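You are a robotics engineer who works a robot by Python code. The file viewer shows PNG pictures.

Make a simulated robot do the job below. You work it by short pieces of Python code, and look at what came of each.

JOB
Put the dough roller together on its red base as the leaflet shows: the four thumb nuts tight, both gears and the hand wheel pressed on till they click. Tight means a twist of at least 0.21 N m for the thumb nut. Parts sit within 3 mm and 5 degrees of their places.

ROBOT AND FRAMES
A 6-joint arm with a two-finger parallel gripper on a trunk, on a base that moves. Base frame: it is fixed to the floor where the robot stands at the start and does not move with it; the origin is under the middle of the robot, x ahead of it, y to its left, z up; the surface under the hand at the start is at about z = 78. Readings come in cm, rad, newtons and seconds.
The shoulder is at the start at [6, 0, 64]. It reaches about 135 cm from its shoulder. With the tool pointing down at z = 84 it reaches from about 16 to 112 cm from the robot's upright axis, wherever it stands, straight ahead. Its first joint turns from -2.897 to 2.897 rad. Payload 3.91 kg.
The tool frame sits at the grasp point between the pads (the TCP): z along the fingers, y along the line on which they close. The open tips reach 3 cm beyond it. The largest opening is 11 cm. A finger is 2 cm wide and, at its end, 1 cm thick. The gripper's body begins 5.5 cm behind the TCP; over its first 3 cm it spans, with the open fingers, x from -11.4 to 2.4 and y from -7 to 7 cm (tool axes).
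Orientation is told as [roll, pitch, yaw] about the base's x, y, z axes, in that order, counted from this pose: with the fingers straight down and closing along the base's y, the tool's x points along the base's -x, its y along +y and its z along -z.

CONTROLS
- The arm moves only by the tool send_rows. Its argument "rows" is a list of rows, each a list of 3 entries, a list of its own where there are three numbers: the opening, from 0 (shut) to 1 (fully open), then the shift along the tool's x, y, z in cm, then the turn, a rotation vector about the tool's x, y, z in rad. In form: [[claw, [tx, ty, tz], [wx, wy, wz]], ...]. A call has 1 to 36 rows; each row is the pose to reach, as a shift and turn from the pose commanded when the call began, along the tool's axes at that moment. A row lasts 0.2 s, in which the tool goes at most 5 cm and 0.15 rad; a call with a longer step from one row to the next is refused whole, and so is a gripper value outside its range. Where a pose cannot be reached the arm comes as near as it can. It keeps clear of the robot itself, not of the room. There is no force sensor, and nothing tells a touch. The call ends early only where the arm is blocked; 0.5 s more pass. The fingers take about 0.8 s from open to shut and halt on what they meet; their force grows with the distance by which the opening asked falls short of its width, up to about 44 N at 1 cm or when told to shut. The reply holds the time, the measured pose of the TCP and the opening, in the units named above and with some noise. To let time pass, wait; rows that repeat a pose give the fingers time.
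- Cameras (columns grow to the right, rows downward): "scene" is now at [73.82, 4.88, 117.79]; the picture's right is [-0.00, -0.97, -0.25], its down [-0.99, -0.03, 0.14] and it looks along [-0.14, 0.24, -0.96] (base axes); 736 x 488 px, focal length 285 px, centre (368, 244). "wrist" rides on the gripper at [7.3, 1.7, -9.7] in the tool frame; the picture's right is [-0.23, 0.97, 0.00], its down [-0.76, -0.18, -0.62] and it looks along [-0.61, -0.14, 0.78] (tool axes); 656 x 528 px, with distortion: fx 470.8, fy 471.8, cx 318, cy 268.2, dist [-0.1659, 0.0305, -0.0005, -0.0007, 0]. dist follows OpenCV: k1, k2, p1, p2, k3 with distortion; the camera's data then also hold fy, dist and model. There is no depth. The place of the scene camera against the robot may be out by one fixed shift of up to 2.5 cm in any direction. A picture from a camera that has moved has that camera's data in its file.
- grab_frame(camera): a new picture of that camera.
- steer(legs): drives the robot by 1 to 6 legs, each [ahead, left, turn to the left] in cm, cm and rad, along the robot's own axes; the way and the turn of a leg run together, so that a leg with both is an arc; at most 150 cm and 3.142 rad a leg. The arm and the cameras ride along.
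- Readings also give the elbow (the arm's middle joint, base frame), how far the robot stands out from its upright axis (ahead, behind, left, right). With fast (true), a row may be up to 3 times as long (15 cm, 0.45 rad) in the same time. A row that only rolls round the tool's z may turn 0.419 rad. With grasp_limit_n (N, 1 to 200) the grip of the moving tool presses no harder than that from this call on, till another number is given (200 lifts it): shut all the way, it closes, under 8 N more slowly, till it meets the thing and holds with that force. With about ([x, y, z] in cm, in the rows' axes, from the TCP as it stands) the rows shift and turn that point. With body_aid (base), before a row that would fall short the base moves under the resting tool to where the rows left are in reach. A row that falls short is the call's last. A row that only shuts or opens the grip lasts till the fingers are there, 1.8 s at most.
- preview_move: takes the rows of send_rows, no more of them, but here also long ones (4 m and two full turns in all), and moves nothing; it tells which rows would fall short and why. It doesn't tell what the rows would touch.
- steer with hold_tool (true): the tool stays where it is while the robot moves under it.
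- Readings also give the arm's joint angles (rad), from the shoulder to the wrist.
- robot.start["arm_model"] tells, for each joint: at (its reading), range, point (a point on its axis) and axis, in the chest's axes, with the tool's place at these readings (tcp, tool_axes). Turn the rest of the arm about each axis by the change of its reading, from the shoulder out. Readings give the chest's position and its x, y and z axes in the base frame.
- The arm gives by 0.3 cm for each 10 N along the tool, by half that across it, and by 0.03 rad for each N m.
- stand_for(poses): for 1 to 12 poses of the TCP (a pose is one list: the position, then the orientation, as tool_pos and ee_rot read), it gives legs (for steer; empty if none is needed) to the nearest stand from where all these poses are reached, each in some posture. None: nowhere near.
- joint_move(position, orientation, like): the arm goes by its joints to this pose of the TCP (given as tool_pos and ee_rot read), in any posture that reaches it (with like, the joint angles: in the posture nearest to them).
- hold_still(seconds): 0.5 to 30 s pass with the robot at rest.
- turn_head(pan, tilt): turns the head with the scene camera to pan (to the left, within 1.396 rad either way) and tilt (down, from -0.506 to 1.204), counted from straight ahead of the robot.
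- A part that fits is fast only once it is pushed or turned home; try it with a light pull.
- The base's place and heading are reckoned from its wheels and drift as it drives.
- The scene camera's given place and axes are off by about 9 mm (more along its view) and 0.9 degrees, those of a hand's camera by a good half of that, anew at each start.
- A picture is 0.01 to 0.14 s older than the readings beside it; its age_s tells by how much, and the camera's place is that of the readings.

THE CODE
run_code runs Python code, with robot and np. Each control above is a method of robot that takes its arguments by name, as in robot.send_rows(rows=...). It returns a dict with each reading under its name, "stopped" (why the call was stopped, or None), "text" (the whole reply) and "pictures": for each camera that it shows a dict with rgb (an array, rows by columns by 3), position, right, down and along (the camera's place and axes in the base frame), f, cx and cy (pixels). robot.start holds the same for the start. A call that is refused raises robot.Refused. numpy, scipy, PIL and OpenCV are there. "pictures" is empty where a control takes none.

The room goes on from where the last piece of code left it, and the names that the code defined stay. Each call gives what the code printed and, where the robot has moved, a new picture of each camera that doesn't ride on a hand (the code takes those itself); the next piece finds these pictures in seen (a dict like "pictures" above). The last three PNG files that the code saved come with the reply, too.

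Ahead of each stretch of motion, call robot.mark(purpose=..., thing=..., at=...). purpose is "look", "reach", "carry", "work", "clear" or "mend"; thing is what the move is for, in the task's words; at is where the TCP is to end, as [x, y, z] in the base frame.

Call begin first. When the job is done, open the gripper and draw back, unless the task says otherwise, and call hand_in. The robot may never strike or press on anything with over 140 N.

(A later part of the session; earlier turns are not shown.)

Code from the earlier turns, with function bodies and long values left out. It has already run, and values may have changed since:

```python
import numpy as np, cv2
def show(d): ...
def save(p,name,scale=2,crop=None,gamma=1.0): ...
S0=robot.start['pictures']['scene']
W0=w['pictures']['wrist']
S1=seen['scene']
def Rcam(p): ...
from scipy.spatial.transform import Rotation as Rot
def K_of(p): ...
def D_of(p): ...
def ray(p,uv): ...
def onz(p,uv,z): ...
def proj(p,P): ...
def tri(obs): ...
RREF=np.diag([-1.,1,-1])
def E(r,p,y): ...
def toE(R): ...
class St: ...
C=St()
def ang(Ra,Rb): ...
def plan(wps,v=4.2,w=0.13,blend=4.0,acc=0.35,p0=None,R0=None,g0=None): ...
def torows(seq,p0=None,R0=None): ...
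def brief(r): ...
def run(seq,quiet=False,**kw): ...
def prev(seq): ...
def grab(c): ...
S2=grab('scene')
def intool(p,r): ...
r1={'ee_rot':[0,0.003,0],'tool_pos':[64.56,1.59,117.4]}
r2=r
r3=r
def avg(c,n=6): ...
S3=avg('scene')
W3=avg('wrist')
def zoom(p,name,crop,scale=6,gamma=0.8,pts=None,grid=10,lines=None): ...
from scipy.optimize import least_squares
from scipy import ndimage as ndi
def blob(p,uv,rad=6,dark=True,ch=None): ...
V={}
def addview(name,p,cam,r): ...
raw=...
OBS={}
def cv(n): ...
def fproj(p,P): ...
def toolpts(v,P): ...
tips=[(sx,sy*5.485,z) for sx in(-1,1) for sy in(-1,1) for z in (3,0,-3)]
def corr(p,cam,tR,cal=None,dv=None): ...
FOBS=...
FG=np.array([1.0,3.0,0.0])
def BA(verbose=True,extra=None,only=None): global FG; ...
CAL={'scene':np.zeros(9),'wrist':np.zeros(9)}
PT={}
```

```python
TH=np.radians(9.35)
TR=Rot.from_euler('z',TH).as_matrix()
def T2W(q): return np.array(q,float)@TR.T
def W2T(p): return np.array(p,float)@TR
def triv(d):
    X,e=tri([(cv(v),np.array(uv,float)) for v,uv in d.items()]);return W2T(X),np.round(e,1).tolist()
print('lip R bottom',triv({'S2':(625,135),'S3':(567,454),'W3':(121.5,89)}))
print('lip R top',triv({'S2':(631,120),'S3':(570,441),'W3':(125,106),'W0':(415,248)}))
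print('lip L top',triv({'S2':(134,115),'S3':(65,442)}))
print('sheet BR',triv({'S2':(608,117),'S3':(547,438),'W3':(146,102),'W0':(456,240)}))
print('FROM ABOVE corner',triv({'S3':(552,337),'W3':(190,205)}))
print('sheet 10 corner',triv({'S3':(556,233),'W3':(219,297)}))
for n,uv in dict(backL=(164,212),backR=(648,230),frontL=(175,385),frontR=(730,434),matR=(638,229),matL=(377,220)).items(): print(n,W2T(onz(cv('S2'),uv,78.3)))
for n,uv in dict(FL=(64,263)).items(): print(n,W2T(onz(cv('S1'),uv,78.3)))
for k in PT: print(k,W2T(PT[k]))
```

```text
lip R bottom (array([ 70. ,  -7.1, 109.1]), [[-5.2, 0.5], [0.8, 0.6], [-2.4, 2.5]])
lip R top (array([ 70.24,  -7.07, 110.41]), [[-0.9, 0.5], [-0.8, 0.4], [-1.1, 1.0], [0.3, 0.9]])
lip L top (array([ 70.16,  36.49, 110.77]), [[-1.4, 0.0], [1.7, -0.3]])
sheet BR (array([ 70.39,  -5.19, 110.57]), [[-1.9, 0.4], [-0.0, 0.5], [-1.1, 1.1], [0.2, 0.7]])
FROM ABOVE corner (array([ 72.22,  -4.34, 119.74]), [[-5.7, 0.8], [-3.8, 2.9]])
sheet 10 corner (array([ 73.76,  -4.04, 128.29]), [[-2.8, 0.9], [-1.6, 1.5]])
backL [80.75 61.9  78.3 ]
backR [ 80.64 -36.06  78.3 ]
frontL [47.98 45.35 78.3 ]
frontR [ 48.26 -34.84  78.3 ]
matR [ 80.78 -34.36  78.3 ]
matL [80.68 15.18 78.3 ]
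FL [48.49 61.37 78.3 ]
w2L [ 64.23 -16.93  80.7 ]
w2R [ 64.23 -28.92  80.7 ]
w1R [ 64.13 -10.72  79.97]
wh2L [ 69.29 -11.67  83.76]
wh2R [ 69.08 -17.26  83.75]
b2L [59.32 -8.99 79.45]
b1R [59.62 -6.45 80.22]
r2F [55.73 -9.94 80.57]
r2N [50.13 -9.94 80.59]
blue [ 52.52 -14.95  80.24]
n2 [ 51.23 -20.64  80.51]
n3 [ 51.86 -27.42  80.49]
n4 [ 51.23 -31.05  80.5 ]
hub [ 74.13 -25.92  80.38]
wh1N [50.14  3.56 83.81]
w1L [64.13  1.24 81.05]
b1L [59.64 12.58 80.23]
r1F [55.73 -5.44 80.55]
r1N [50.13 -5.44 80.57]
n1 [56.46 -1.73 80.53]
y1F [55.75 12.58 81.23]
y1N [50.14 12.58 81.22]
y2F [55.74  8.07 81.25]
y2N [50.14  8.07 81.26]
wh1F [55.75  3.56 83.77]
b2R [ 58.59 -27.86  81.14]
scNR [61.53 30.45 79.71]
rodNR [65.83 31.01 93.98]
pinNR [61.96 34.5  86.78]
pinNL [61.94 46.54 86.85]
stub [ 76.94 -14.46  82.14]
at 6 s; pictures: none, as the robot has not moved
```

```python
for v,uv,z in [('S0',(200,50),110.4),('S0',(60,103),110.4),('S0',(330,2),110.4),('W0',(0,293),0),('W0',(113,150),0),('W0',(0,268),0),('W0',(105,137),0),('S1',(280,255),0),('S1',(365,478),0),('S2',(257,395),0),('S2',(238,486),0),('S2',(690,303),0),('S2',(735,291),0)]:
    print(v,uv,W2T(onz(cv(v),uv,z)))
print(triv({'S2':(1,30),'S3':(1,455)}))
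zoom(S2,'a.png',(0,0,368,244),4,0.55,grid=20)
zoom(S2,'b.png',(368,60,736,340),4,0.55,grid=20)
zoom(W0,'c.png',(0,0,330,330),4,0.6,grid=20)
```

```text
S0 (200, 50) [ 80.79  -1.32 110.4 ]
S0 (60, 103) [ 80.82   4.8  110.4 ]
S0 (330, 2) [ 80.74  -5.4  110.4 ]
W0 (0, 293) [ 114.06 -166.92    0.  ]
W0 (113, 150) [ 85.4  -85.11   0.  ]
W0 (0, 268) [ 104.64 -156.61    0.  ]
W0 (105, 137) [ 80.89 -84.84   0.  ]
S1 (280, 255) [-1.98 63.23  0.  ]
S1 (365, 478) [-270.84   64.17    0.  ]
S2 (257, 395) [45.92 63.58  0.  ]
S2 (238, 486) [17.33 62.76  0.  ]
S2 (690, 303) [  95.25 -116.3     0.  ]
S2 (735, 291) [ 101.88 -136.91    0.  ]
(array([ 61.16,  27.61, 121.8 ]), [[21.1, -1.1], [-23.8, 8.1]])
at 6 s; pictures: a.png, b.png, c.png
```

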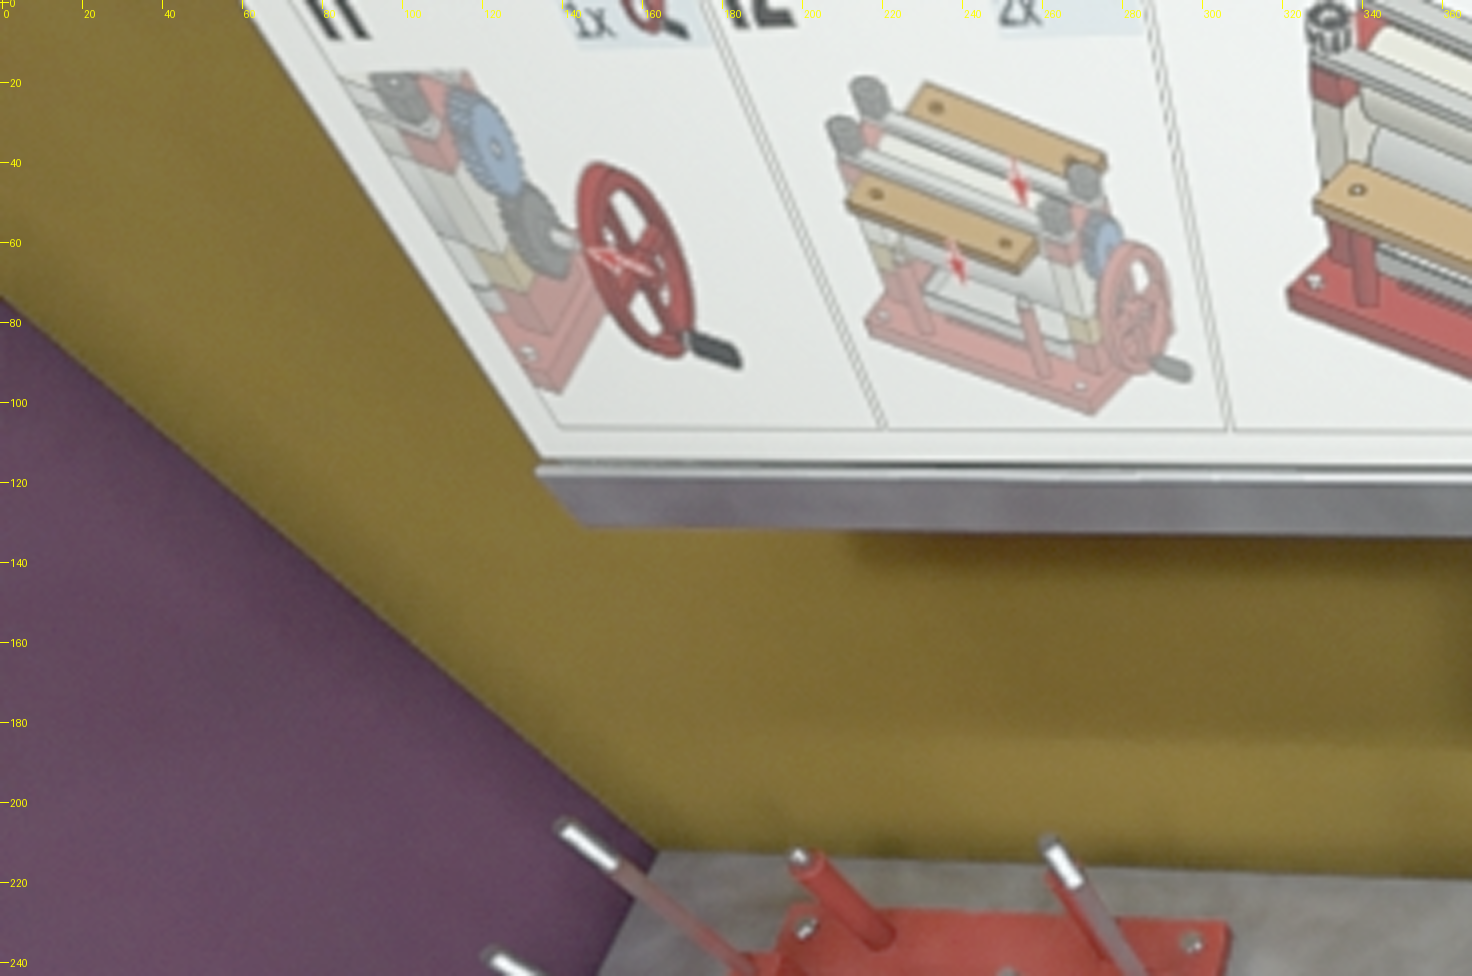

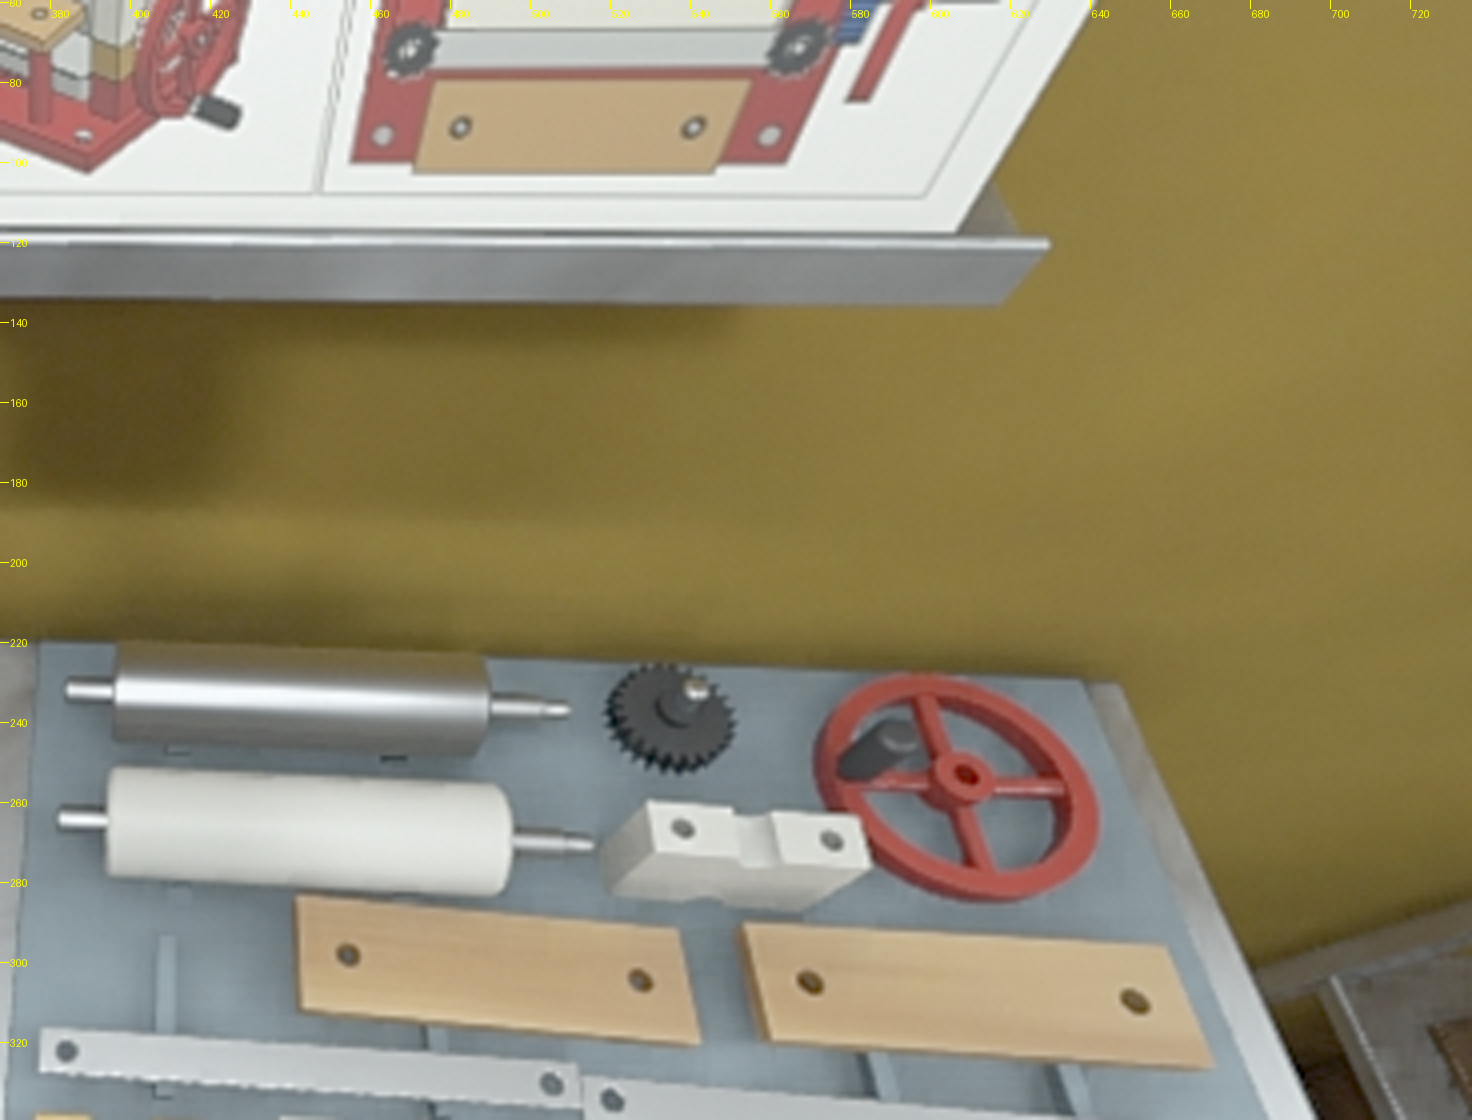

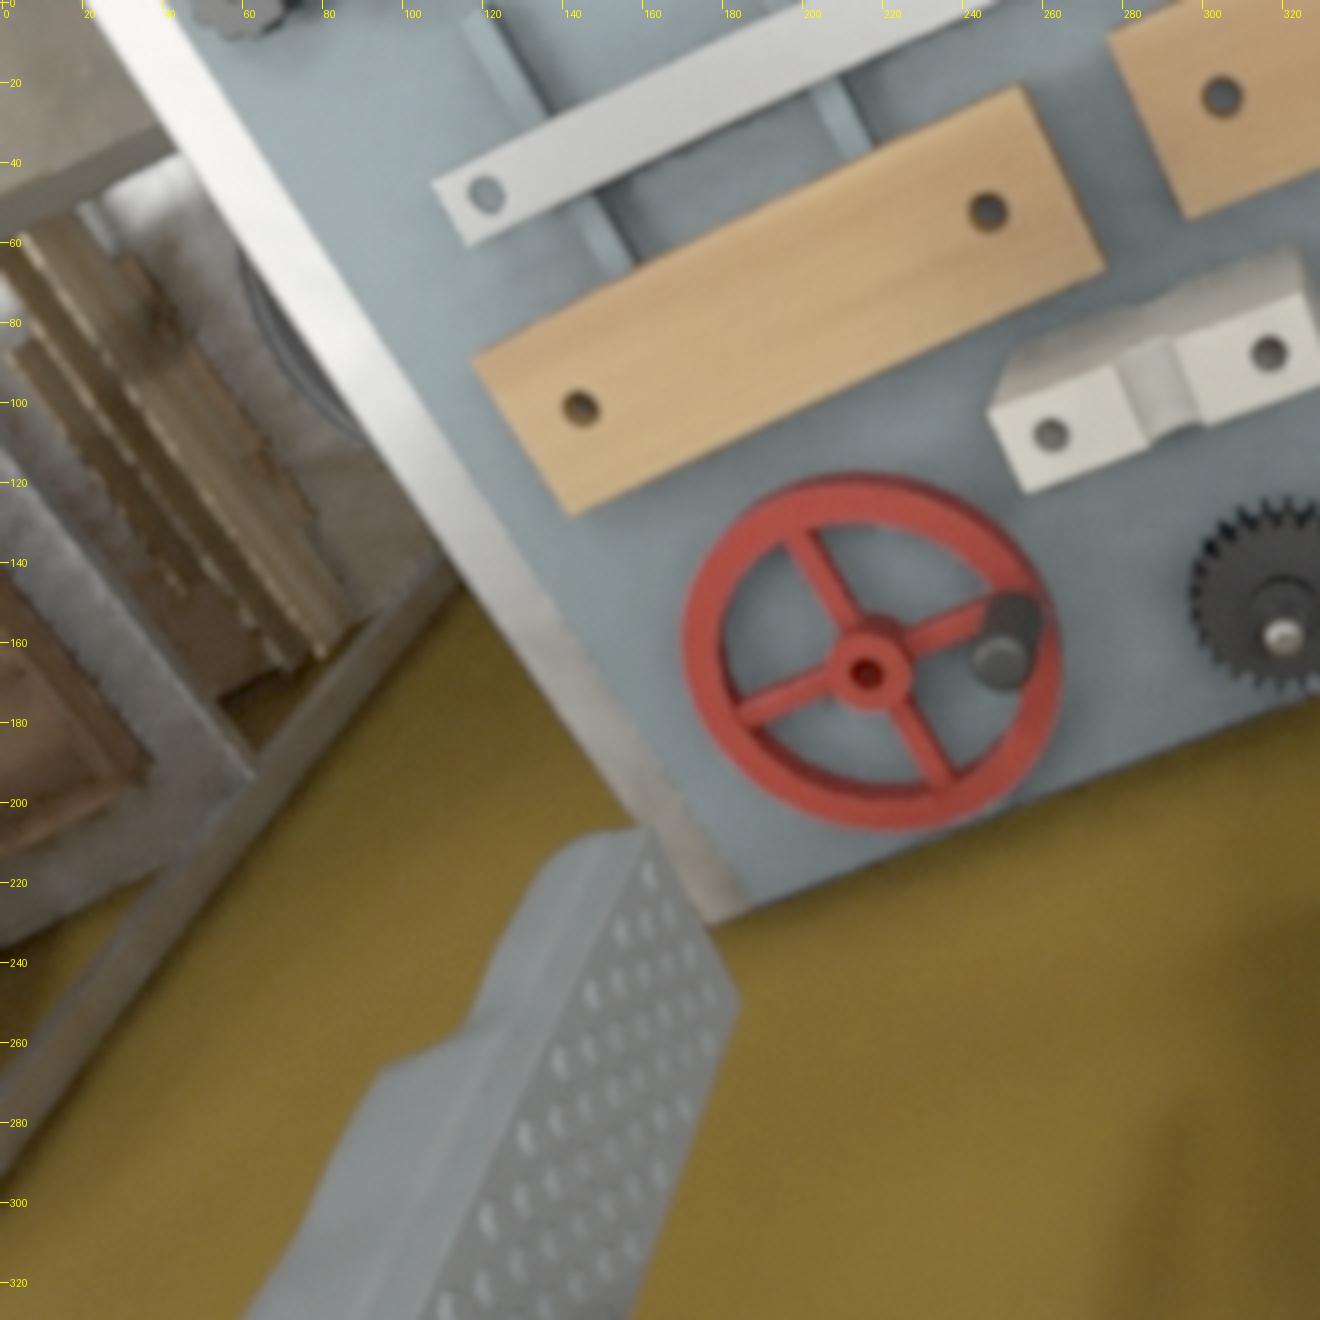

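```python
print('steel Rtip',triv({'S2':(510,237),'W0':(364.5,131.5),'S0':(458,193.5),'S1':(405,3)}))
print('steel Ltip',triv({'S2':(384,232),'W0':(577,58.5)}))
print('white Rtip',triv({'S2':(516,270.5),'W0':(342,72.5),'S0':(464,246),'S1':(411,78)}))
print('white Ltip',W2T(onz(cv('S2'),(382,264),80.6)))
for n,uv in dict(a=(394,251.5),b=(394,278),c=(494,256),d=(493,283),e=(396,220),f=(396,245),g=(490,236),h=(396,232),i=(495,269)).items(): print(n,W2T(onz(cv('S2'),uv,80.6)))
for n,uv in dict(FL=(197,225.5),FR=(306.5,230.5),NL=(163.5,305.5),NR=(290,314.5),scFL=(200.5,231),scFR=(297.5,235),scNL=(173,298),scNR=(281.5,305),rF1=(220,246),rF2=(269,247.5),rN1=(206,283),rN2=(257,286)).items(): print(n,W2T(onz(cv('S2'),uv,79.6)))
for n,uv in dict(FL=(139.5,205.5),NL=(122,237.5),FR=(261.5,210.5),NR=(251,244)).items(): print('rod',n,W2T(onz(cv('S2'),uv,94)))
for n,uv in dict(FL=(199,213),NL=(168,283),NR=(241.5,287)).items(): print('pin',n,W2T(onz(cv('S2'),uv,86.8)))
print('ped',triv({'S2':(284.5,283),'S1':(132.5,170)}),triv({'S2':(288,288),'S1':(147,164)}))
print('plate',triv({'S2':(290,314.5),'S1':(169,191.5)}),triv({'S2':(291,315.5),'S1':(174.5,188)}))
print('tray',triv({'S2':(240,372),'S1':(169,246.5)}),triv({'S2':(253,328.5),'S1':(147,211)}),triv({'S2':(170,324),'S1':(77.5,222)}))
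# gripper body in the wrist picture, on the plane x=2.4 of the tool
q=cv('W0');tR=V['W0']['tR'];o=tR.T@(q['position']-V['W0']['tp']);print('wrist cam in tool',o)
for uv in[(24,386),(3,416),(328,348),(650,287),(0,486),(328,464),(650,410),(45,421),(150,410),(485,362),(629,335)]:
    d=tR.T@ray(q,uv);print(uv,o+d*(2.4-o[0])/d[0],o+d*(2.0-o[0])/d[0])
for uv in[(22,375),(60,372),(628,288),(655,277),(583,170),(560,169),(530,132),(95,267),(115,257)]:
    d=tR.T@ray(q,uv);print('finger',uv,o+d*(1-o[0])/d[0])
print(robot.stand_for(poses=[list(T2W([60,170,100]))+[0,0,0]]))
print(robot.stand_for(poses=[list(T2W([170,0,100]))+[0,0,0]]))
```

```text
steel Rtip (array([75.95, -9.16, 81.54]), [[0.4, 0.1], [-0.1, -0.5], [-0.5, 0.2], [-0.0, -1.1]])
steel Ltip (array([76.22, 13.52, 81.28]), [[-0.2, -0.5], [-0.6, -0.7]])
white Rtip (array([69.48, -9.16, 81.42]), [[0.1, 0.2], [-0.3, 0.2], [-0.1, 0.4], [-0.3, -0.7]])
white Ltip [69.85 13.52 80.6 ]
a [72.47 11.47 80.6 ]
b [67.3  11.28 80.6 ]
c [72.48 -6.2  80.6 ]
d [67.36 -5.39 80.6 ]
e [79.34 11.34 80.6 ]
f [73.83 11.15 80.6 ]
g [76.57 -5.99 80.6 ]
h [76.63 11.25 80.6 ]
i [69.97 -6.05 80.6 ]
FL [76.89 51.95 79.6 ]
FR [76.75 28.89 79.6 ]
NL [60.13 51.81 79.6 ]
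NR [60.04 28.66 79.6 ]
scFL [75.63 50.71 79.6 ]
scFR [75.65 30.49 79.6 ]
scNL [61.58 50.63 79.6 ]
scNR [61.58 30.51 79.6 ]
rF1 [72.44 45.45 79.6 ]
rF2 [72.61 35.54 79.6 ]
rN1 [64.74 45.52 79.6 ]
rN2 [64.74 35.79 79.6 ]
rod FL [71.48 50.22 94.  ]
rod NL [65.89 50.14 94.  ]
rod FR [71.34 30.96 94.  ]
rod NR [65.79 30.97 94.  ]
pin FL [75.24 46.49 86.8 ]
pin NL [61.96 46.58 86.8 ]
pin NR [62.01 34.54 86.8 ]
ped (array([64.57, 29.7 , 82.55]), [[-0.1, -0.1], [0.2, 0.1]]) (array([64.65, 29.98, 79.65]), [[0.1, 0.2], [-0.4, -0.2]])
plate (array([60.1 , 28.71, 79.66]), [[-0.3, -0.5], [0.7, 0.3]]) (array([60.21, 28.94, 78.21]), [[0.0, 0.0], [-0.0, -0.0]])
tray (array([50.58, 34.69, 79.55]), [[0.1, 0.1], [-0.2, -0.1]]) (array([57.4 , 34.56, 79.58]), [[-0.4, -0.6], [0.9, 0.3]]) (array([57.05, 49.24, 79.58]), [[0.0, 0.0], [-0.1, -0.0]])
wrist cam in tool [  7.59   1.44 -10.42]
(24, 386) [ 2.4  -5.29 -5.6 ] [ 2.   -5.81 -5.23]
(3, 416) [ 2.4  -5.43 -6.25] [ 2.   -5.96 -5.93]
(328, 348) [ 2.4   0.36 -5.7 ] [ 2.    0.28 -5.34]
(650, 287) [ 2.4   5.25 -5.65] [ 2.    5.54 -5.29]
(0, 486) [ 2.4  -4.72 -7.59] [ 2.   -5.2  -7.37]
(328, 464) [ 2.4   0.33 -7.58] [ 2.    0.25 -7.36]
(650, 410) [ 2.4   4.24 -7.59] [ 2.    4.45 -7.37]
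(45, 421) [ 2.4  -4.38 -6.43] [ 2.   -4.83 -6.12]
(150, 410) [ 2.4  -2.39 -6.42] [ 2.   -2.69 -6.11]
(485, 362) [ 2.4   2.51 -6.42] [ 2.    2.59 -6.12]
(629, 335) [ 2.4   4.52 -6.44] [ 2.    4.75 -6.13]
finger (22, 375) [ 1.   -7.37 -3.94]
finger (60, 372) [ 1.   -6.19 -4.01]
finger (628, 288) [ 1.    5.87 -4.28]
finger (655, 277) [ 1.    6.51 -4.14]
finger (583, 170) [1.   6.92 0.06]
finger (560, 169) [1.   6.39 0.31]
finger (530, 132) [1.   6.47 2.72]
finger (95, 267) [ 1.   -6.9   0.04]
finger (115, 257) [ 1.   -6.32  0.35]
{'stopped': None, 'text': 'legs: None', 'legs': None, 'pictures': {}}
{'stopped': None, 'text': 'legs: None', 'legs': None, 'pictures': {}}
at 6 s; pictures: scene
```

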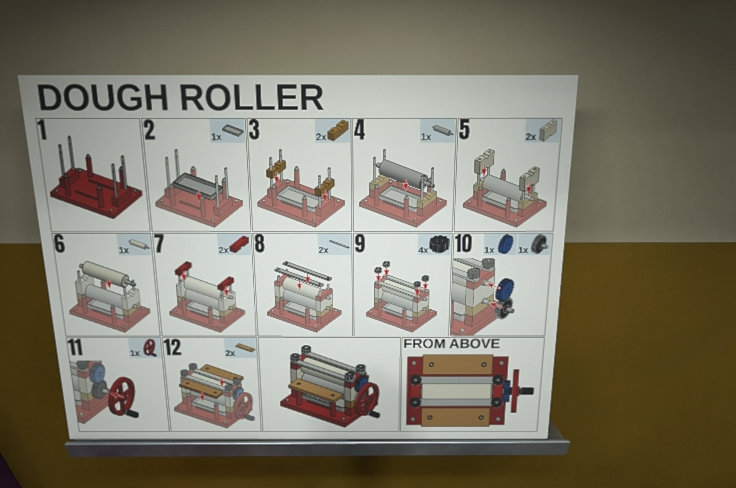

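```python
import time
def pv(poses):
    return robot.preview_move(rows=torows([(np.array(p,float),R,C.g) for p,R in poses]))['text']
t=time.time()
for z in (60,40,30,20,10):
    print(z,pv([([45,0,90],E(0,0,0)),([40,0,z],E(0,0,0)),([25,0,z],E(0,0,0))]))
print(time.time()-t)
print(pv([([45,0,90],E(0,0,0)),([10,0,70],E(0,0,0))]))
print(robot.stand_for(poses=[list(T2W([20,-150,100]))+[0,0,0]]))
print(robot.stand_for(poses=[list(T2W([125,0,100]))+[0,0,0]]))
```

```text
60 would fall short: row 2, 3 (row 2: joint 3 at its end (1 is at the shoulder); short by 6.0 cm and 0.0 rad; no clear posture reaches the last pose from here; it does with the base -20.0 cm ahead and 0.0 to the left; with body_aid the robot looks for a place from which the rows are in reach)
40 would fall short: row 2, 3 (row 2: joint 3 at its end (1 is at the shoulder); short by 23.7 cm and 0.0 rad; no clear posture reaches the last pose from here; it does with the base -21.2 cm ahead and 21.2 to the left; with body_aid the robot looks for a place from which the rows are in reach)
30 would fall short: row 2, 3 (row 2: joint 3 at its end (1 is at the shoulder); short by 33.0 cm and 0.0 rad; no clear posture reaches the last pose from here; it does with the base -21.2 cm ahead and 21.2 to the left; with body_aid the robot looks for a place from which the rows are in reach)
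20 would fall short: row 2, 3 (row 2: joint 3 at its end (1 is at the shoulder); short by 42.2 cm and 0.0 rad; no clear posture reaches the last pose from here; it does with the base -14.1 cm ahead and 14.1 to the left; with body_aid the robot looks for a place from which the rows are in reach)
10 would fall short: row 2, 3 (row 2: joint 3 at its end (1 is at the shoulder); short by 52.0 cm and 0.0 rad; no clear posture reaches the last pose from here; it does with the base -14.1 cm ahead and 14.1 to the left; with body_aid the robot looks for a place from which the rows are in reach)
1.9994723796844482
would fall short: row 2 (row 2: joint 3 at its end (1 is at the shoulder); short by 19.4 cm and 0.0 rad; no clear posture reaches the last pose from here; it does with the base -21.2 cm ahead and 21.2 to the left; with body_aid the robot looks for a place from which the rows are in reach)
{'stopped': None, 'text': 'legs: [[22.5, -75.0, 0.0]]', 'legs': [[22.5, -75.0, 0.0]], 'pictures': {}}
{'stopped': None, 'text': 'legs: None', 'legs': None, 'pictures': {}}
at 6 s; pictures: scene
```

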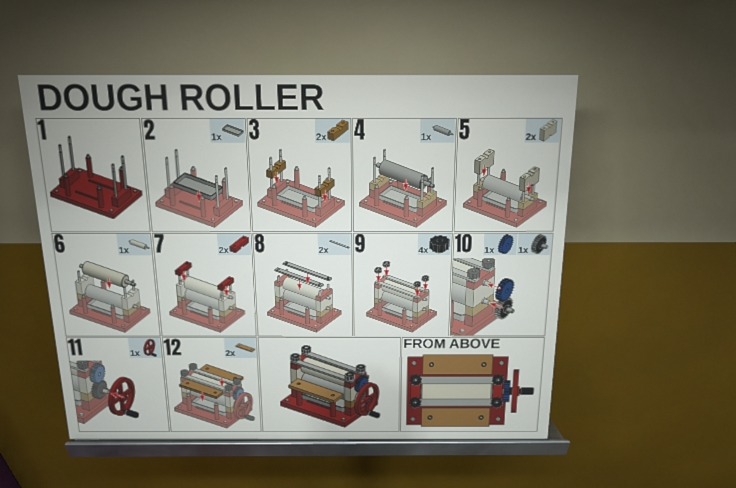

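```python
for q in [(60,0,95),(75,15,100),(90,0,100),(100,0,100),(60,75,95),(60,20,70),(110,0,100)]:
    print(q,robot.stand_for(poses=[[float(a) for a in T2W(q)]+[0,0,float(TH)]])['text'])
```

```text
(60, 0, 95) legs: []
(75, 15, 100) legs: []
(90, 0, 100) legs: [[15.0, 0.0, 0.0]]
(100, 0, 100) legs: [[15.0, 0.0, 0.0]]
(60, 75, 95) legs: [[0.0, 15.0, 0.0]]
(60, 20, 70) legs: []
(110, 0, 100) legs: [[15.0, 0.0, 0.0]]
at 6 s; pictures: scene
```

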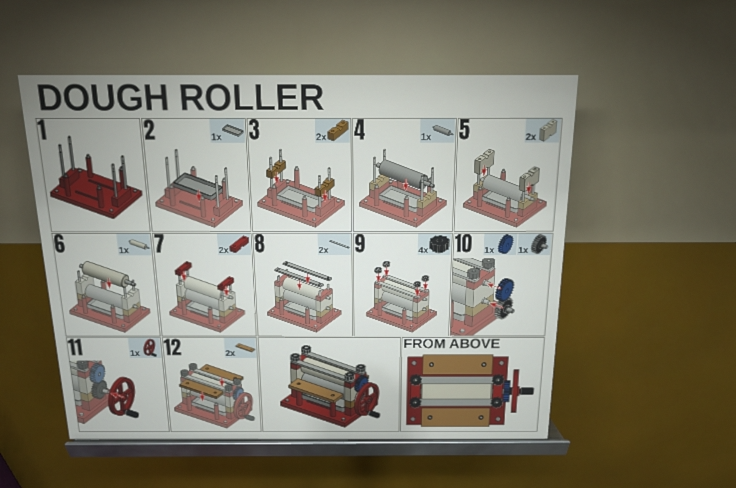

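```python
AM=robot.start['arm_model'];A_at=np.array(AM['at']);A_pt=np.array(AM['point']);A_ax=np.array(AM['axis']);A_rg=np.array(AM['range'])
CH_p=np.array([6.12,0.01,63.84]);CH_R=np.array([[1.0,0.0,-0.003],[0.0,1.0,-0.0001],[0.003,0.0001,1.0]]).T
JI=[0,1,3,4,5,6]
def rodr(a,t):
    K=np.array([[0,-a[2],a[1]],[a[2],0,-a[0]],[-a[1],a[0],0]]);return np.eye(3)+np.sin(t)*K+(1-np.cos(t))*K@K
def FK(q):
    R=CH_R.copy();t=CH_p.copy();pts=[];axs=[]
    for j in JI:
        a=A_ax[j]/np.linalg.norm(A_ax[j]);pts.append(R@A_pt[j]+t);axs.append(R@a)
        Rj=rodr(a,q[j]-A_at[j]);t=t+R@(A_pt[j]-Rj@A_pt[j]);R=R@Rj
    Rt=R@np.array(AM['tool_axes']).T;u,s,vt=np.linalg.svd(Rt)
    return R@np.array(AM['tcp'])+t,u@vt,np.array(pts),np.array(axs)
def IK(p,R,q0,n=60):
    q=np.array(q0,float)
    for it in range(n):
        pp,RR,pts,axs=FK(q);e=np.r_[p-pp,20*Rot.from_matrix(R@RR.T).as_rotvec()]
        if np.linalg.norm(e)<1e-3: break
        J=np.r_[np.cross(axs,pp-pts).T,20*axs.T];d=np.linalg.solve(J.T@J+0.5*np.eye(6),J.T@e);d*=min(1,0.4/np.abs(d).max());q[JI]+=d
    return q,np.linalg.norm(e)
p,R,pts,axs=FK(np.array(r3['joint angles']));print(p,toE(R),pts)
def RT(yaw,tilt,roll=0.0):
    """table axes: fingers lean toward azimuth yaw (deg) by tilt (deg); roll about the tool's z (180 = wrist camera on top)"""
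    return TR@Rot.from_euler('ZY',[yaw,-tilt],degrees=True).as_matrix()@RREF@Rot.from_euler('z',roll,degrees=True).as_matrix()
q=np.array(r3['joint angles'])
for pos,R in [((68.6,31,97),RT(0,40,180)),((68.6,50,97),RT(0,40,180)),((52,12.6,82),RT(0,40,180)),((52,3.6,82),RT(0,40,180)),((52,-10,82),RT(0,40,180)),((54,42,82),RT(0,0,90)),((54,42,82),RT(0,0,-90)),((68.6,25,86),RT(90,60,0)),((68.6,25,86),RT(90,60,180))]:
    print(pos,*IK(T2W(pos),R,[-0.5,0,0,1.7,0,1.3,-2.0 if (R[:,0]@T2W([1,0,0]))>0.3 else 0]))
# probe toward the robot's own base
for x,z in [(45,40),(40,30),(30,35),(25,30),(20,25),(20,15)]:
    print(x,z,pv([([80,0,90],E(0,0,0)),([75,0,40],E(0,0.4,0)),([55,0,z+5],E(0,1.2,0)),([x,0,z],E(0,1.2,0))]))
```

```text
[ 43.86  18.01 123.  ] [ 0.   -1.05  0.15] [[  5.93   0.01  48.91]
 [  5.93   0.01  63.91]
 [-15.61 -16.16 116.92]
 [ -2.74  -6.49 125.22]
 [ 26.32  15.32 133.26]
 [ 32.3   16.23 129.75]]
(68.6, 31, 97) [-0.74  0.01  0.    1.84 -0.53  0.75 -2.28] 1.3193029378100334e-05
(68.6, 50, 97) [-0.96  0.21  0.    1.6  -0.62  0.91 -2.06] 6.1591734573883765e-06
(52, 12.6, 82) [-0.55 -0.31  0.    2.42 -0.61  0.44 -2.28] 6.739868152800339e-05
(52, 3.6, 82) [-0.3  -0.36  0.    2.45 -0.25  0.36 -2.8 ] 0.0004325607679242556
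(52, -10, 82) [ 0.1  -0.34  0.    2.44  0.45  0.4  -3.77] 3.789063523081473e-05
(54, 42, 82) [-0.89  0.15  0.    1.87 -0.    1.13  2.3 ] 0.0004895147344863973
(54, 42, 82) [-0.89  0.15  0.    1.87 -0.    1.13 -0.84] 5.5638848282023175e-05
(68.6, 25, 86) [-0.29  0.17  0.    1.96  1.17  1.2  -2.02] 0.00017971988046439885
(68.6, 25, 86) [-0.29  0.17  0.    1.96  1.17  1.2   1.12] 0.0007568850705732916
45 40 every row is in reach
40 30 every row is in reach
30 35 would fall short: row 4 (row 4: the arm would meet the robot's body; short by 3.2 cm and 0.0 rad; no clear posture reaches the last pose from here; it does with the base -7.1 cm ahead and 7.1 to the left; with body_aid the robot looks for a place from which the rows are in reach)
25 30 would fall short: row 4 (row 4: the arm would meet the robot's body; short by 8.2 cm and 0.0 rad; no clear posture reaches the last pose from here; it does with the base -10.0 cm ahead and 0.0 to the left; with body_aid the robot looks for a place from which the rows are in reach)
20 25 would fall short: row 4 (row 4: the arm would meet the robot's body; short by 13.3 cm and 0.0 rad; no clear posture reaches the last pose from here; it does with the base -14.1 cm ahead and 14.1 to the left; with body_aid the robot looks for a place from which the rows are in reach)
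20 15 would fall short: row 4 (row 4: the arm would meet the robot's body; short by 13.3 cm and 0.0 rad; no clear posture reaches the last pose from here; it does with the base -14.1 cm ahead and 14.1 to the left; with body_aid the robot looks for a place from which the rows are in reach)
at 6 s; pictures: scene
```

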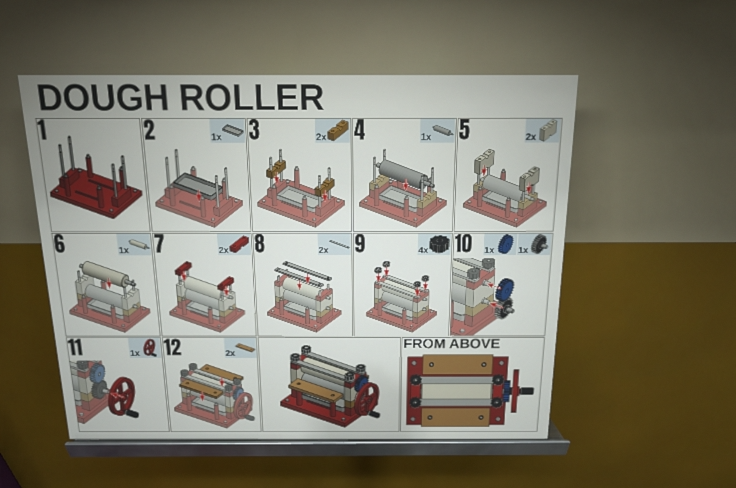

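```python
import re
def Rz(d): return Rot.from_euler('z',d,degrees=True).as_matrix()
def support(alpha,phi,zc=20,ref=(0,0,-10),verbose=False):
    # n: alpha from tool z, phi about tool z ; n faces the base (-X)
    R=E(0,np.radians(90-alpha),0)@Rz(phi)
    n=np.array([np.sin(np.radians(alpha))*np.cos(np.radians(-phi)),np.sin(np.radians(alpha))*np.sin(np.radians(-phi)),np.cos(np.radians(alpha))])
    off=R@np.array(ref,float)
    a=np.array([62,0,zc])-off;b=np.array([28,0,zc])-off
    t=pv([([80,0,80],E(0,0,0)@Rz(phi/2)),(a,R),(b,R)])
    m=re.search(r'row (\d+): ([^;]*); short by ([\d.]+) cm and ([\d.]+)',t)
    if not m: return n,None,t
    if m.group(1)!='3' or 'body' not in m.group(2): return n,None,m.group(0)
    return n,b[0]+float(m.group(3))-30.5,''
for phi in (0,90,-90,170):
  for al in (0,20,40,60,90,110,130):
    n,h,t=support(al,phi,ref=(0,0,0) if al<50 else (0,0,-10));print(phi,al,n,None if h is None else round(h,2),t)
```

```text
0 0 [0. 0. 1.] 2.5 
0 20 [0.34 0.   0.94] 2.7 
0 40 [0.64 0.   0.77] 2.3 
0 60 [0.87 0.   0.5 ] 3.0 
0 90 [1. 0. 0.] 9.9 
0 110 [ 0.94  0.   -0.34] 13.32 
0 130 [ 0.77  0.   -0.64] 17.23 
90 0 [ 0. -0.  1.] 3.4 
90 20 [ 0.   -0.34  0.94] 5.1 
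90 40 [ 0.   -0.64  0.77] 6.5 
90 60 [ 0.   -0.87  0.5 ] 7.7 
90 90 [ 0. -1.  0.] 7.5 
90 110 [ 0.   -0.94 -0.34] None row 2: the arm can't take that pose from this posture; short by 24.6 cm and 0.332
90 130 [ 0.   -0.77 -0.64] None row 2: joint 4 at its end (1 is at the shoulder); short by 21.0 cm and 0.349
-90 0 [0. 0. 1.] 3.4 
-90 20 [0.   0.34 0.94] 5.1 
-90 40 [0.   0.64 0.77] 6.5 
-90 60 [0.   0.87 0.5 ] 7.7 
-90 90 [0. 1. 0.] 7.5 
-90 110 [ 0.    0.94 -0.34] None row 2: the arm can't take that pose from this posture; short by 24.6 cm and 0.314
-90 130 [ 0.    0.77 -0.64] None row 2: joint 4 at its end (1 is at the shoulder); short by 22.2 cm and 0.367
170 0 [-0. -0.  1.] None row 2: the arm would meet the robot's body; short by 13.9 cm and 0.995
170 20 [-0.34 -0.06  0.94] None row 2: joint 6 at its end (1 is at the shoulder); short by 8.6 cm and 0.628
170 40 [-0.63 -0.11  0.77] None row 2: joint 6 at its end (1 is at the shoulder); short by 10.6 cm and 0.82
170 60 [-0.85 -0.15  0.5 ] None row 2: joint 6 at its end (1 is at the shoulder); short by 22.1 cm and 1.466
170 90 [-0.98 -0.17  0.  ] None row 2: joint 6 at its end (1 is at the shoulder); short by 6.1 cm and 0.14
170 110 [-0.93 -0.16 -0.34] 16.42 
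170 130 [-0.75 -0.13 -0.64] None row 2: joint 4 at its end (1 is at the shoulder); short by 22.1 cm and 0.593
at 6 s; pictures: scene
```

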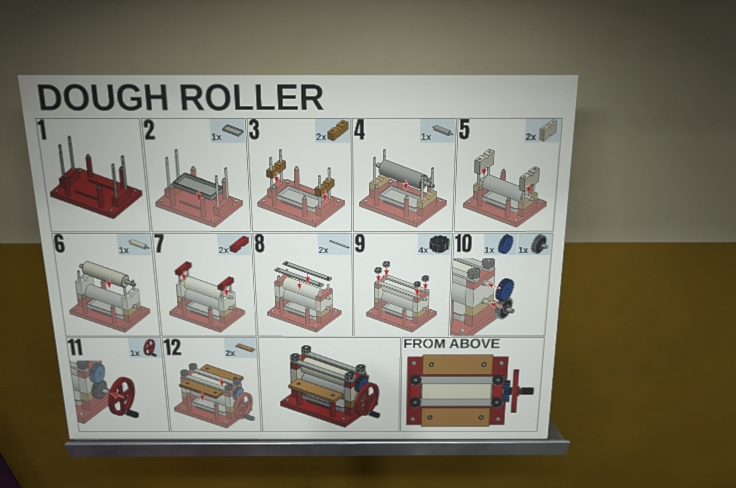

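```python
def probe(pre,R,a,b):
    # returns last free point on the way a->b
    for it in range(2):
        t=pv(pre+[(a,R),(b,R)]);k=len(pre)+2
        m=re.search(r'row (\d+): ([^;]*); short by ([\d.]+) cm and ([\d.]+)',t)
        if not m: return None,'free'
        if int(m.group(1))!=k or 'body' not in m.group(2): return None,m.group(0)
        d=(b-a)/np.linalg.norm(b-a);c=b-d*float(m.group(3))
        if it==0: pre=pre+[(a,R)];a=c-d*0.5;b=c+d*1.5
    return c,''
def support(alpha,phi,zc=20,ref=(0,0,-10)):
    R=E(0,np.radians(90-alpha),0)@Rz(phi);n=R.T@np.array([-1.,0,0]);off=R@np.array(ref,float)
    a=np.array([62,0,zc])-off;b=np.array([24,0,zc])-off
    pre=[([80,0,80],E(0,0,0)@Rz(phi/2)),([80,0,60],E(0,0.2,0)@Rz(phi)),([75,0,25],E(0,0.2,0)@Rz(phi))]
    c,t=probe(pre,R,a,b)
    return n,(None if c is None else c[0]-30.5),t
for phi,als in ((0,(0,50,60,70,80,90,100,110,120,130)),(90,(0,90,100)),(168,(0,20,30,40,50,60,70,80,90,100,110,120,130)),(-168,(60,90)),(135,(60,90,110)),(-135,(60,90,110)),(45,(90,110)),(-45,(90,110)),(-13,(90,))):
  for al in als:
    n,h,t=support(al,phi,ref=(0,0,0) if al<30 else (0,0,-10));print(phi,al,n,None if h is None else round(h,2),t)
```

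```text
0 0 [0. 0. 1.] 2.4 
0 50 [0.77 0.   0.64] 2.67 
0 60 [0.87 0.   0.5 ] 2.9 
0 70 [0.94 0.   0.34] 5.48 
0 80 [0.98 0.   0.17] 7.76 
0 90 [1. 0. 0.] 10.0 
0 100 [ 0.98  0.   -0.17] 11.74 
0 110 [ 0.94  0.   -0.34] 13.22 
0 120 [ 0.87  0.   -0.5 ] 14.3 
0 130 [ 0.77  0.   -0.64] 17.03 
90 0 [ 0. -0.  1.] 3.4 
90 90 [ 0. -1.  0.] 7.3 
90 100 [ 0.   -0.98 -0.17] 8.34 
168 0 [-0. -0.  1.] None row 4: joint 6 at its end (1 is at the shoulder); short by 13.3 cm and 5.463
168 20 [-0.33 -0.07  0.94] None row 4: joint 6 at its end (1 is at the shoulder); short by 13.3 cm and 5.637
168 30 [-0.49 -0.1   0.87] None row 4: joint 6 at its end (1 is at the shoulder); short by 22.7 cm and 5.725
168 40 [-0.63 -0.13  0.77] None row 4: joint 6 at its end (1 is at the shoulder); short by 22.4 cm and 5.794
168 50 [-0.75 -0.16  0.64] None row 4: joint 6 at its end (1 is at the shoulder); short by 22.1 cm and 5.847
168 60 [-0.85 -0.18  0.5 ] 9.3 
168 70 [-0.92 -0.2   0.34] 11.28 
168 80 [-0.96 -0.2   0.17] 12.86 
168 90 [-0.98 -0.21  0.  ] 14.0 
168 100 [-0.96 -0.2  -0.17] 15.34 
168 110 [-0.92 -0.2  -0.34] 16.32 
168 120 [-0.85 -0.18 -0.5 ] 17.3 
168 130 [-0.75 -0.16 -0.64] None row 4: joint 6 at its end (1 is at the shoulder); short by 9.3 cm and 0.873
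-168 60 [-0.85  0.18  0.5 ] 9.3 
-168 90 [-0.98  0.21  0.  ] 14.0 
135 60 [-0.61 -0.61  0.5 ] 6.3 
135 90 [-0.71 -0.71  0.  ] 10.8 
135 110 [-0.66 -0.66 -0.34] None row 4: joint 6 at its end (1 is at the shoulder); short by 8.1 cm and 0.332
-135 60 [-0.61  0.61  0.5 ] 6.3 
-135 90 [-0.71  0.71  0.  ] 10.8 
-135 110 [-0.66  0.66 -0.34] None row 4: joint 6 at its end (1 is at the shoulder); short by 8.0 cm and 0.314
45 90 [ 0.71 -0.71  0.  ] 5.8 
45 110 [ 0.66 -0.66 -0.34] 10.92 
-45 90 [0.71 0.71 0.  ] 8.7 
-45 110 [ 0.66  0.66 -0.34] 12.12 
-13 90 [0.97 0.22 0.  ] 10.0
at 6 s; pictures: scene
```

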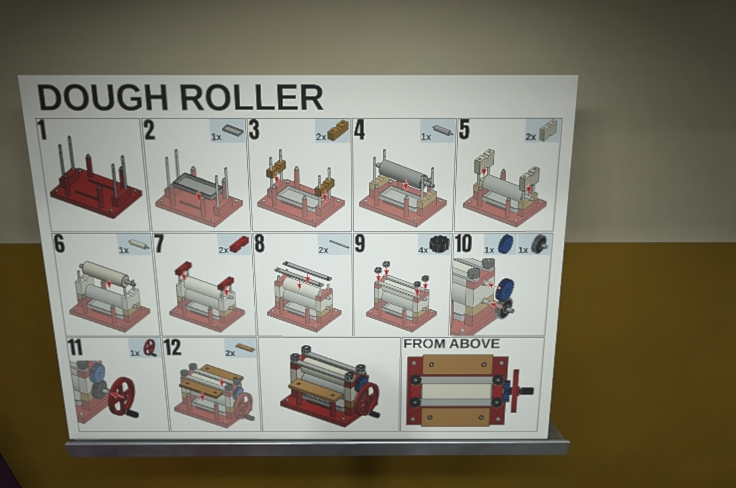

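```python
def sup2(al,phi,ref,zc=20):
    n,h,t=support(al,phi,zc,ref);print(phi,al,ref,n,None if h is None else round(h-0.4,2),t)
for phi in (165,155,145,135,125,118): sup2(90,phi,(-13,-2.5,-8))
for phi in (145,135,125,115): sup2(70,phi,(-13,-2.5,-6))
for phi in (-13,-25,-35,-45,-55): sup2(95,phi,(9,2.8,-11.5))
for phi in (10,20,30,40): sup2(100,phi,(9.5,0.5,-11.5))
for al,phi in ((105,90),(110,80),(110,70),(110,60),(115,60),(120,45),(130,0),(140,0),(150,0),(130,30)): sup2(al,phi,(0,0,-20),24)
```

```text
165 90 (-13, -2.5, -8) [-0.97 -0.26  0.  ] 13.6 
155 90 (-13, -2.5, -8) [-0.91 -0.42  0.  ] 13.24 
145 90 (-13, -2.5, -8) [-0.82 -0.57  0.  ] 12.48 
135 90 (-13, -2.5, -8) [-0.71 -0.71  0.  ] 11.36 
125 90 (-13, -2.5, -8) [-0.57 -0.82  0.  ] 9.9 
118 90 (-13, -2.5, -8) [-0.47 -0.88  0.  ] 8.71 
145 70 (-13, -2.5, -6) [-0.77 -0.54  0.34] 9.7 
135 70 (-13, -2.5, -6) [-0.66 -0.66  0.34] 8.65 
125 70 (-13, -2.5, -6) [-0.54 -0.77  0.34] 7.18 
115 70 (-13, -2.5, -6) [-0.4  -0.85  0.34] 5.54 
-13 95 (9, 2.8, -11.5) [ 0.97  0.22 -0.09] 10.57 
-25 95 (9, 2.8, -11.5) [ 0.9   0.42 -0.09] 10.21 
-35 95 (9, 2.8, -11.5) [ 0.82  0.57 -0.09] 9.95 
-45 95 (9, 2.8, -11.5) [ 0.7   0.7  -0.09] 9.41 
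-55 95 (9, 2.8, -11.5) [ 0.57  0.82 -0.09] 8.63 
10 100 (9.5, 0.5, -11.5) [ 0.97 -0.17 -0.17] 11.02 
20 100 (9.5, 0.5, -11.5) [ 0.93 -0.34 -0.17] 10.22 
30 100 (9.5, 0.5, -11.5) [ 0.85 -0.49 -0.17] 9.35 
40 100 (9.5, 0.5, -11.5) [ 0.75 -0.63 -0.17] 8.15 
90 105 (0, 0, -20) [ 0.   -0.97 -0.26] 8.78 
80 110 (0, 0, -20) [ 0.16 -0.93 -0.34] 10.44 
70 110 (0, 0, -20) [ 0.32 -0.88 -0.34] 10.44 
60 110 (0, 0, -20) [ 0.47 -0.81 -0.34] 10.44 
60 115 (0, 0, -20) [ 0.45 -0.78 -0.42] 12.15 
45 120 (0, 0, -20) [ 0.61 -0.61 -0.5 ] 13.7 
0 130 (0, 0, -20) [ 0.77  0.   -0.64] 16.66 
0 140 (0, 0, -20) [ 0.64  0.   -0.77] 19.12 
0 150 (0, 0, -20) [ 0.5   0.   -0.87] 21.22 
30 130 (0, 0, -20) [ 0.66 -0.38 -0.64] 16.66
at 6 s; pictures: scene
```

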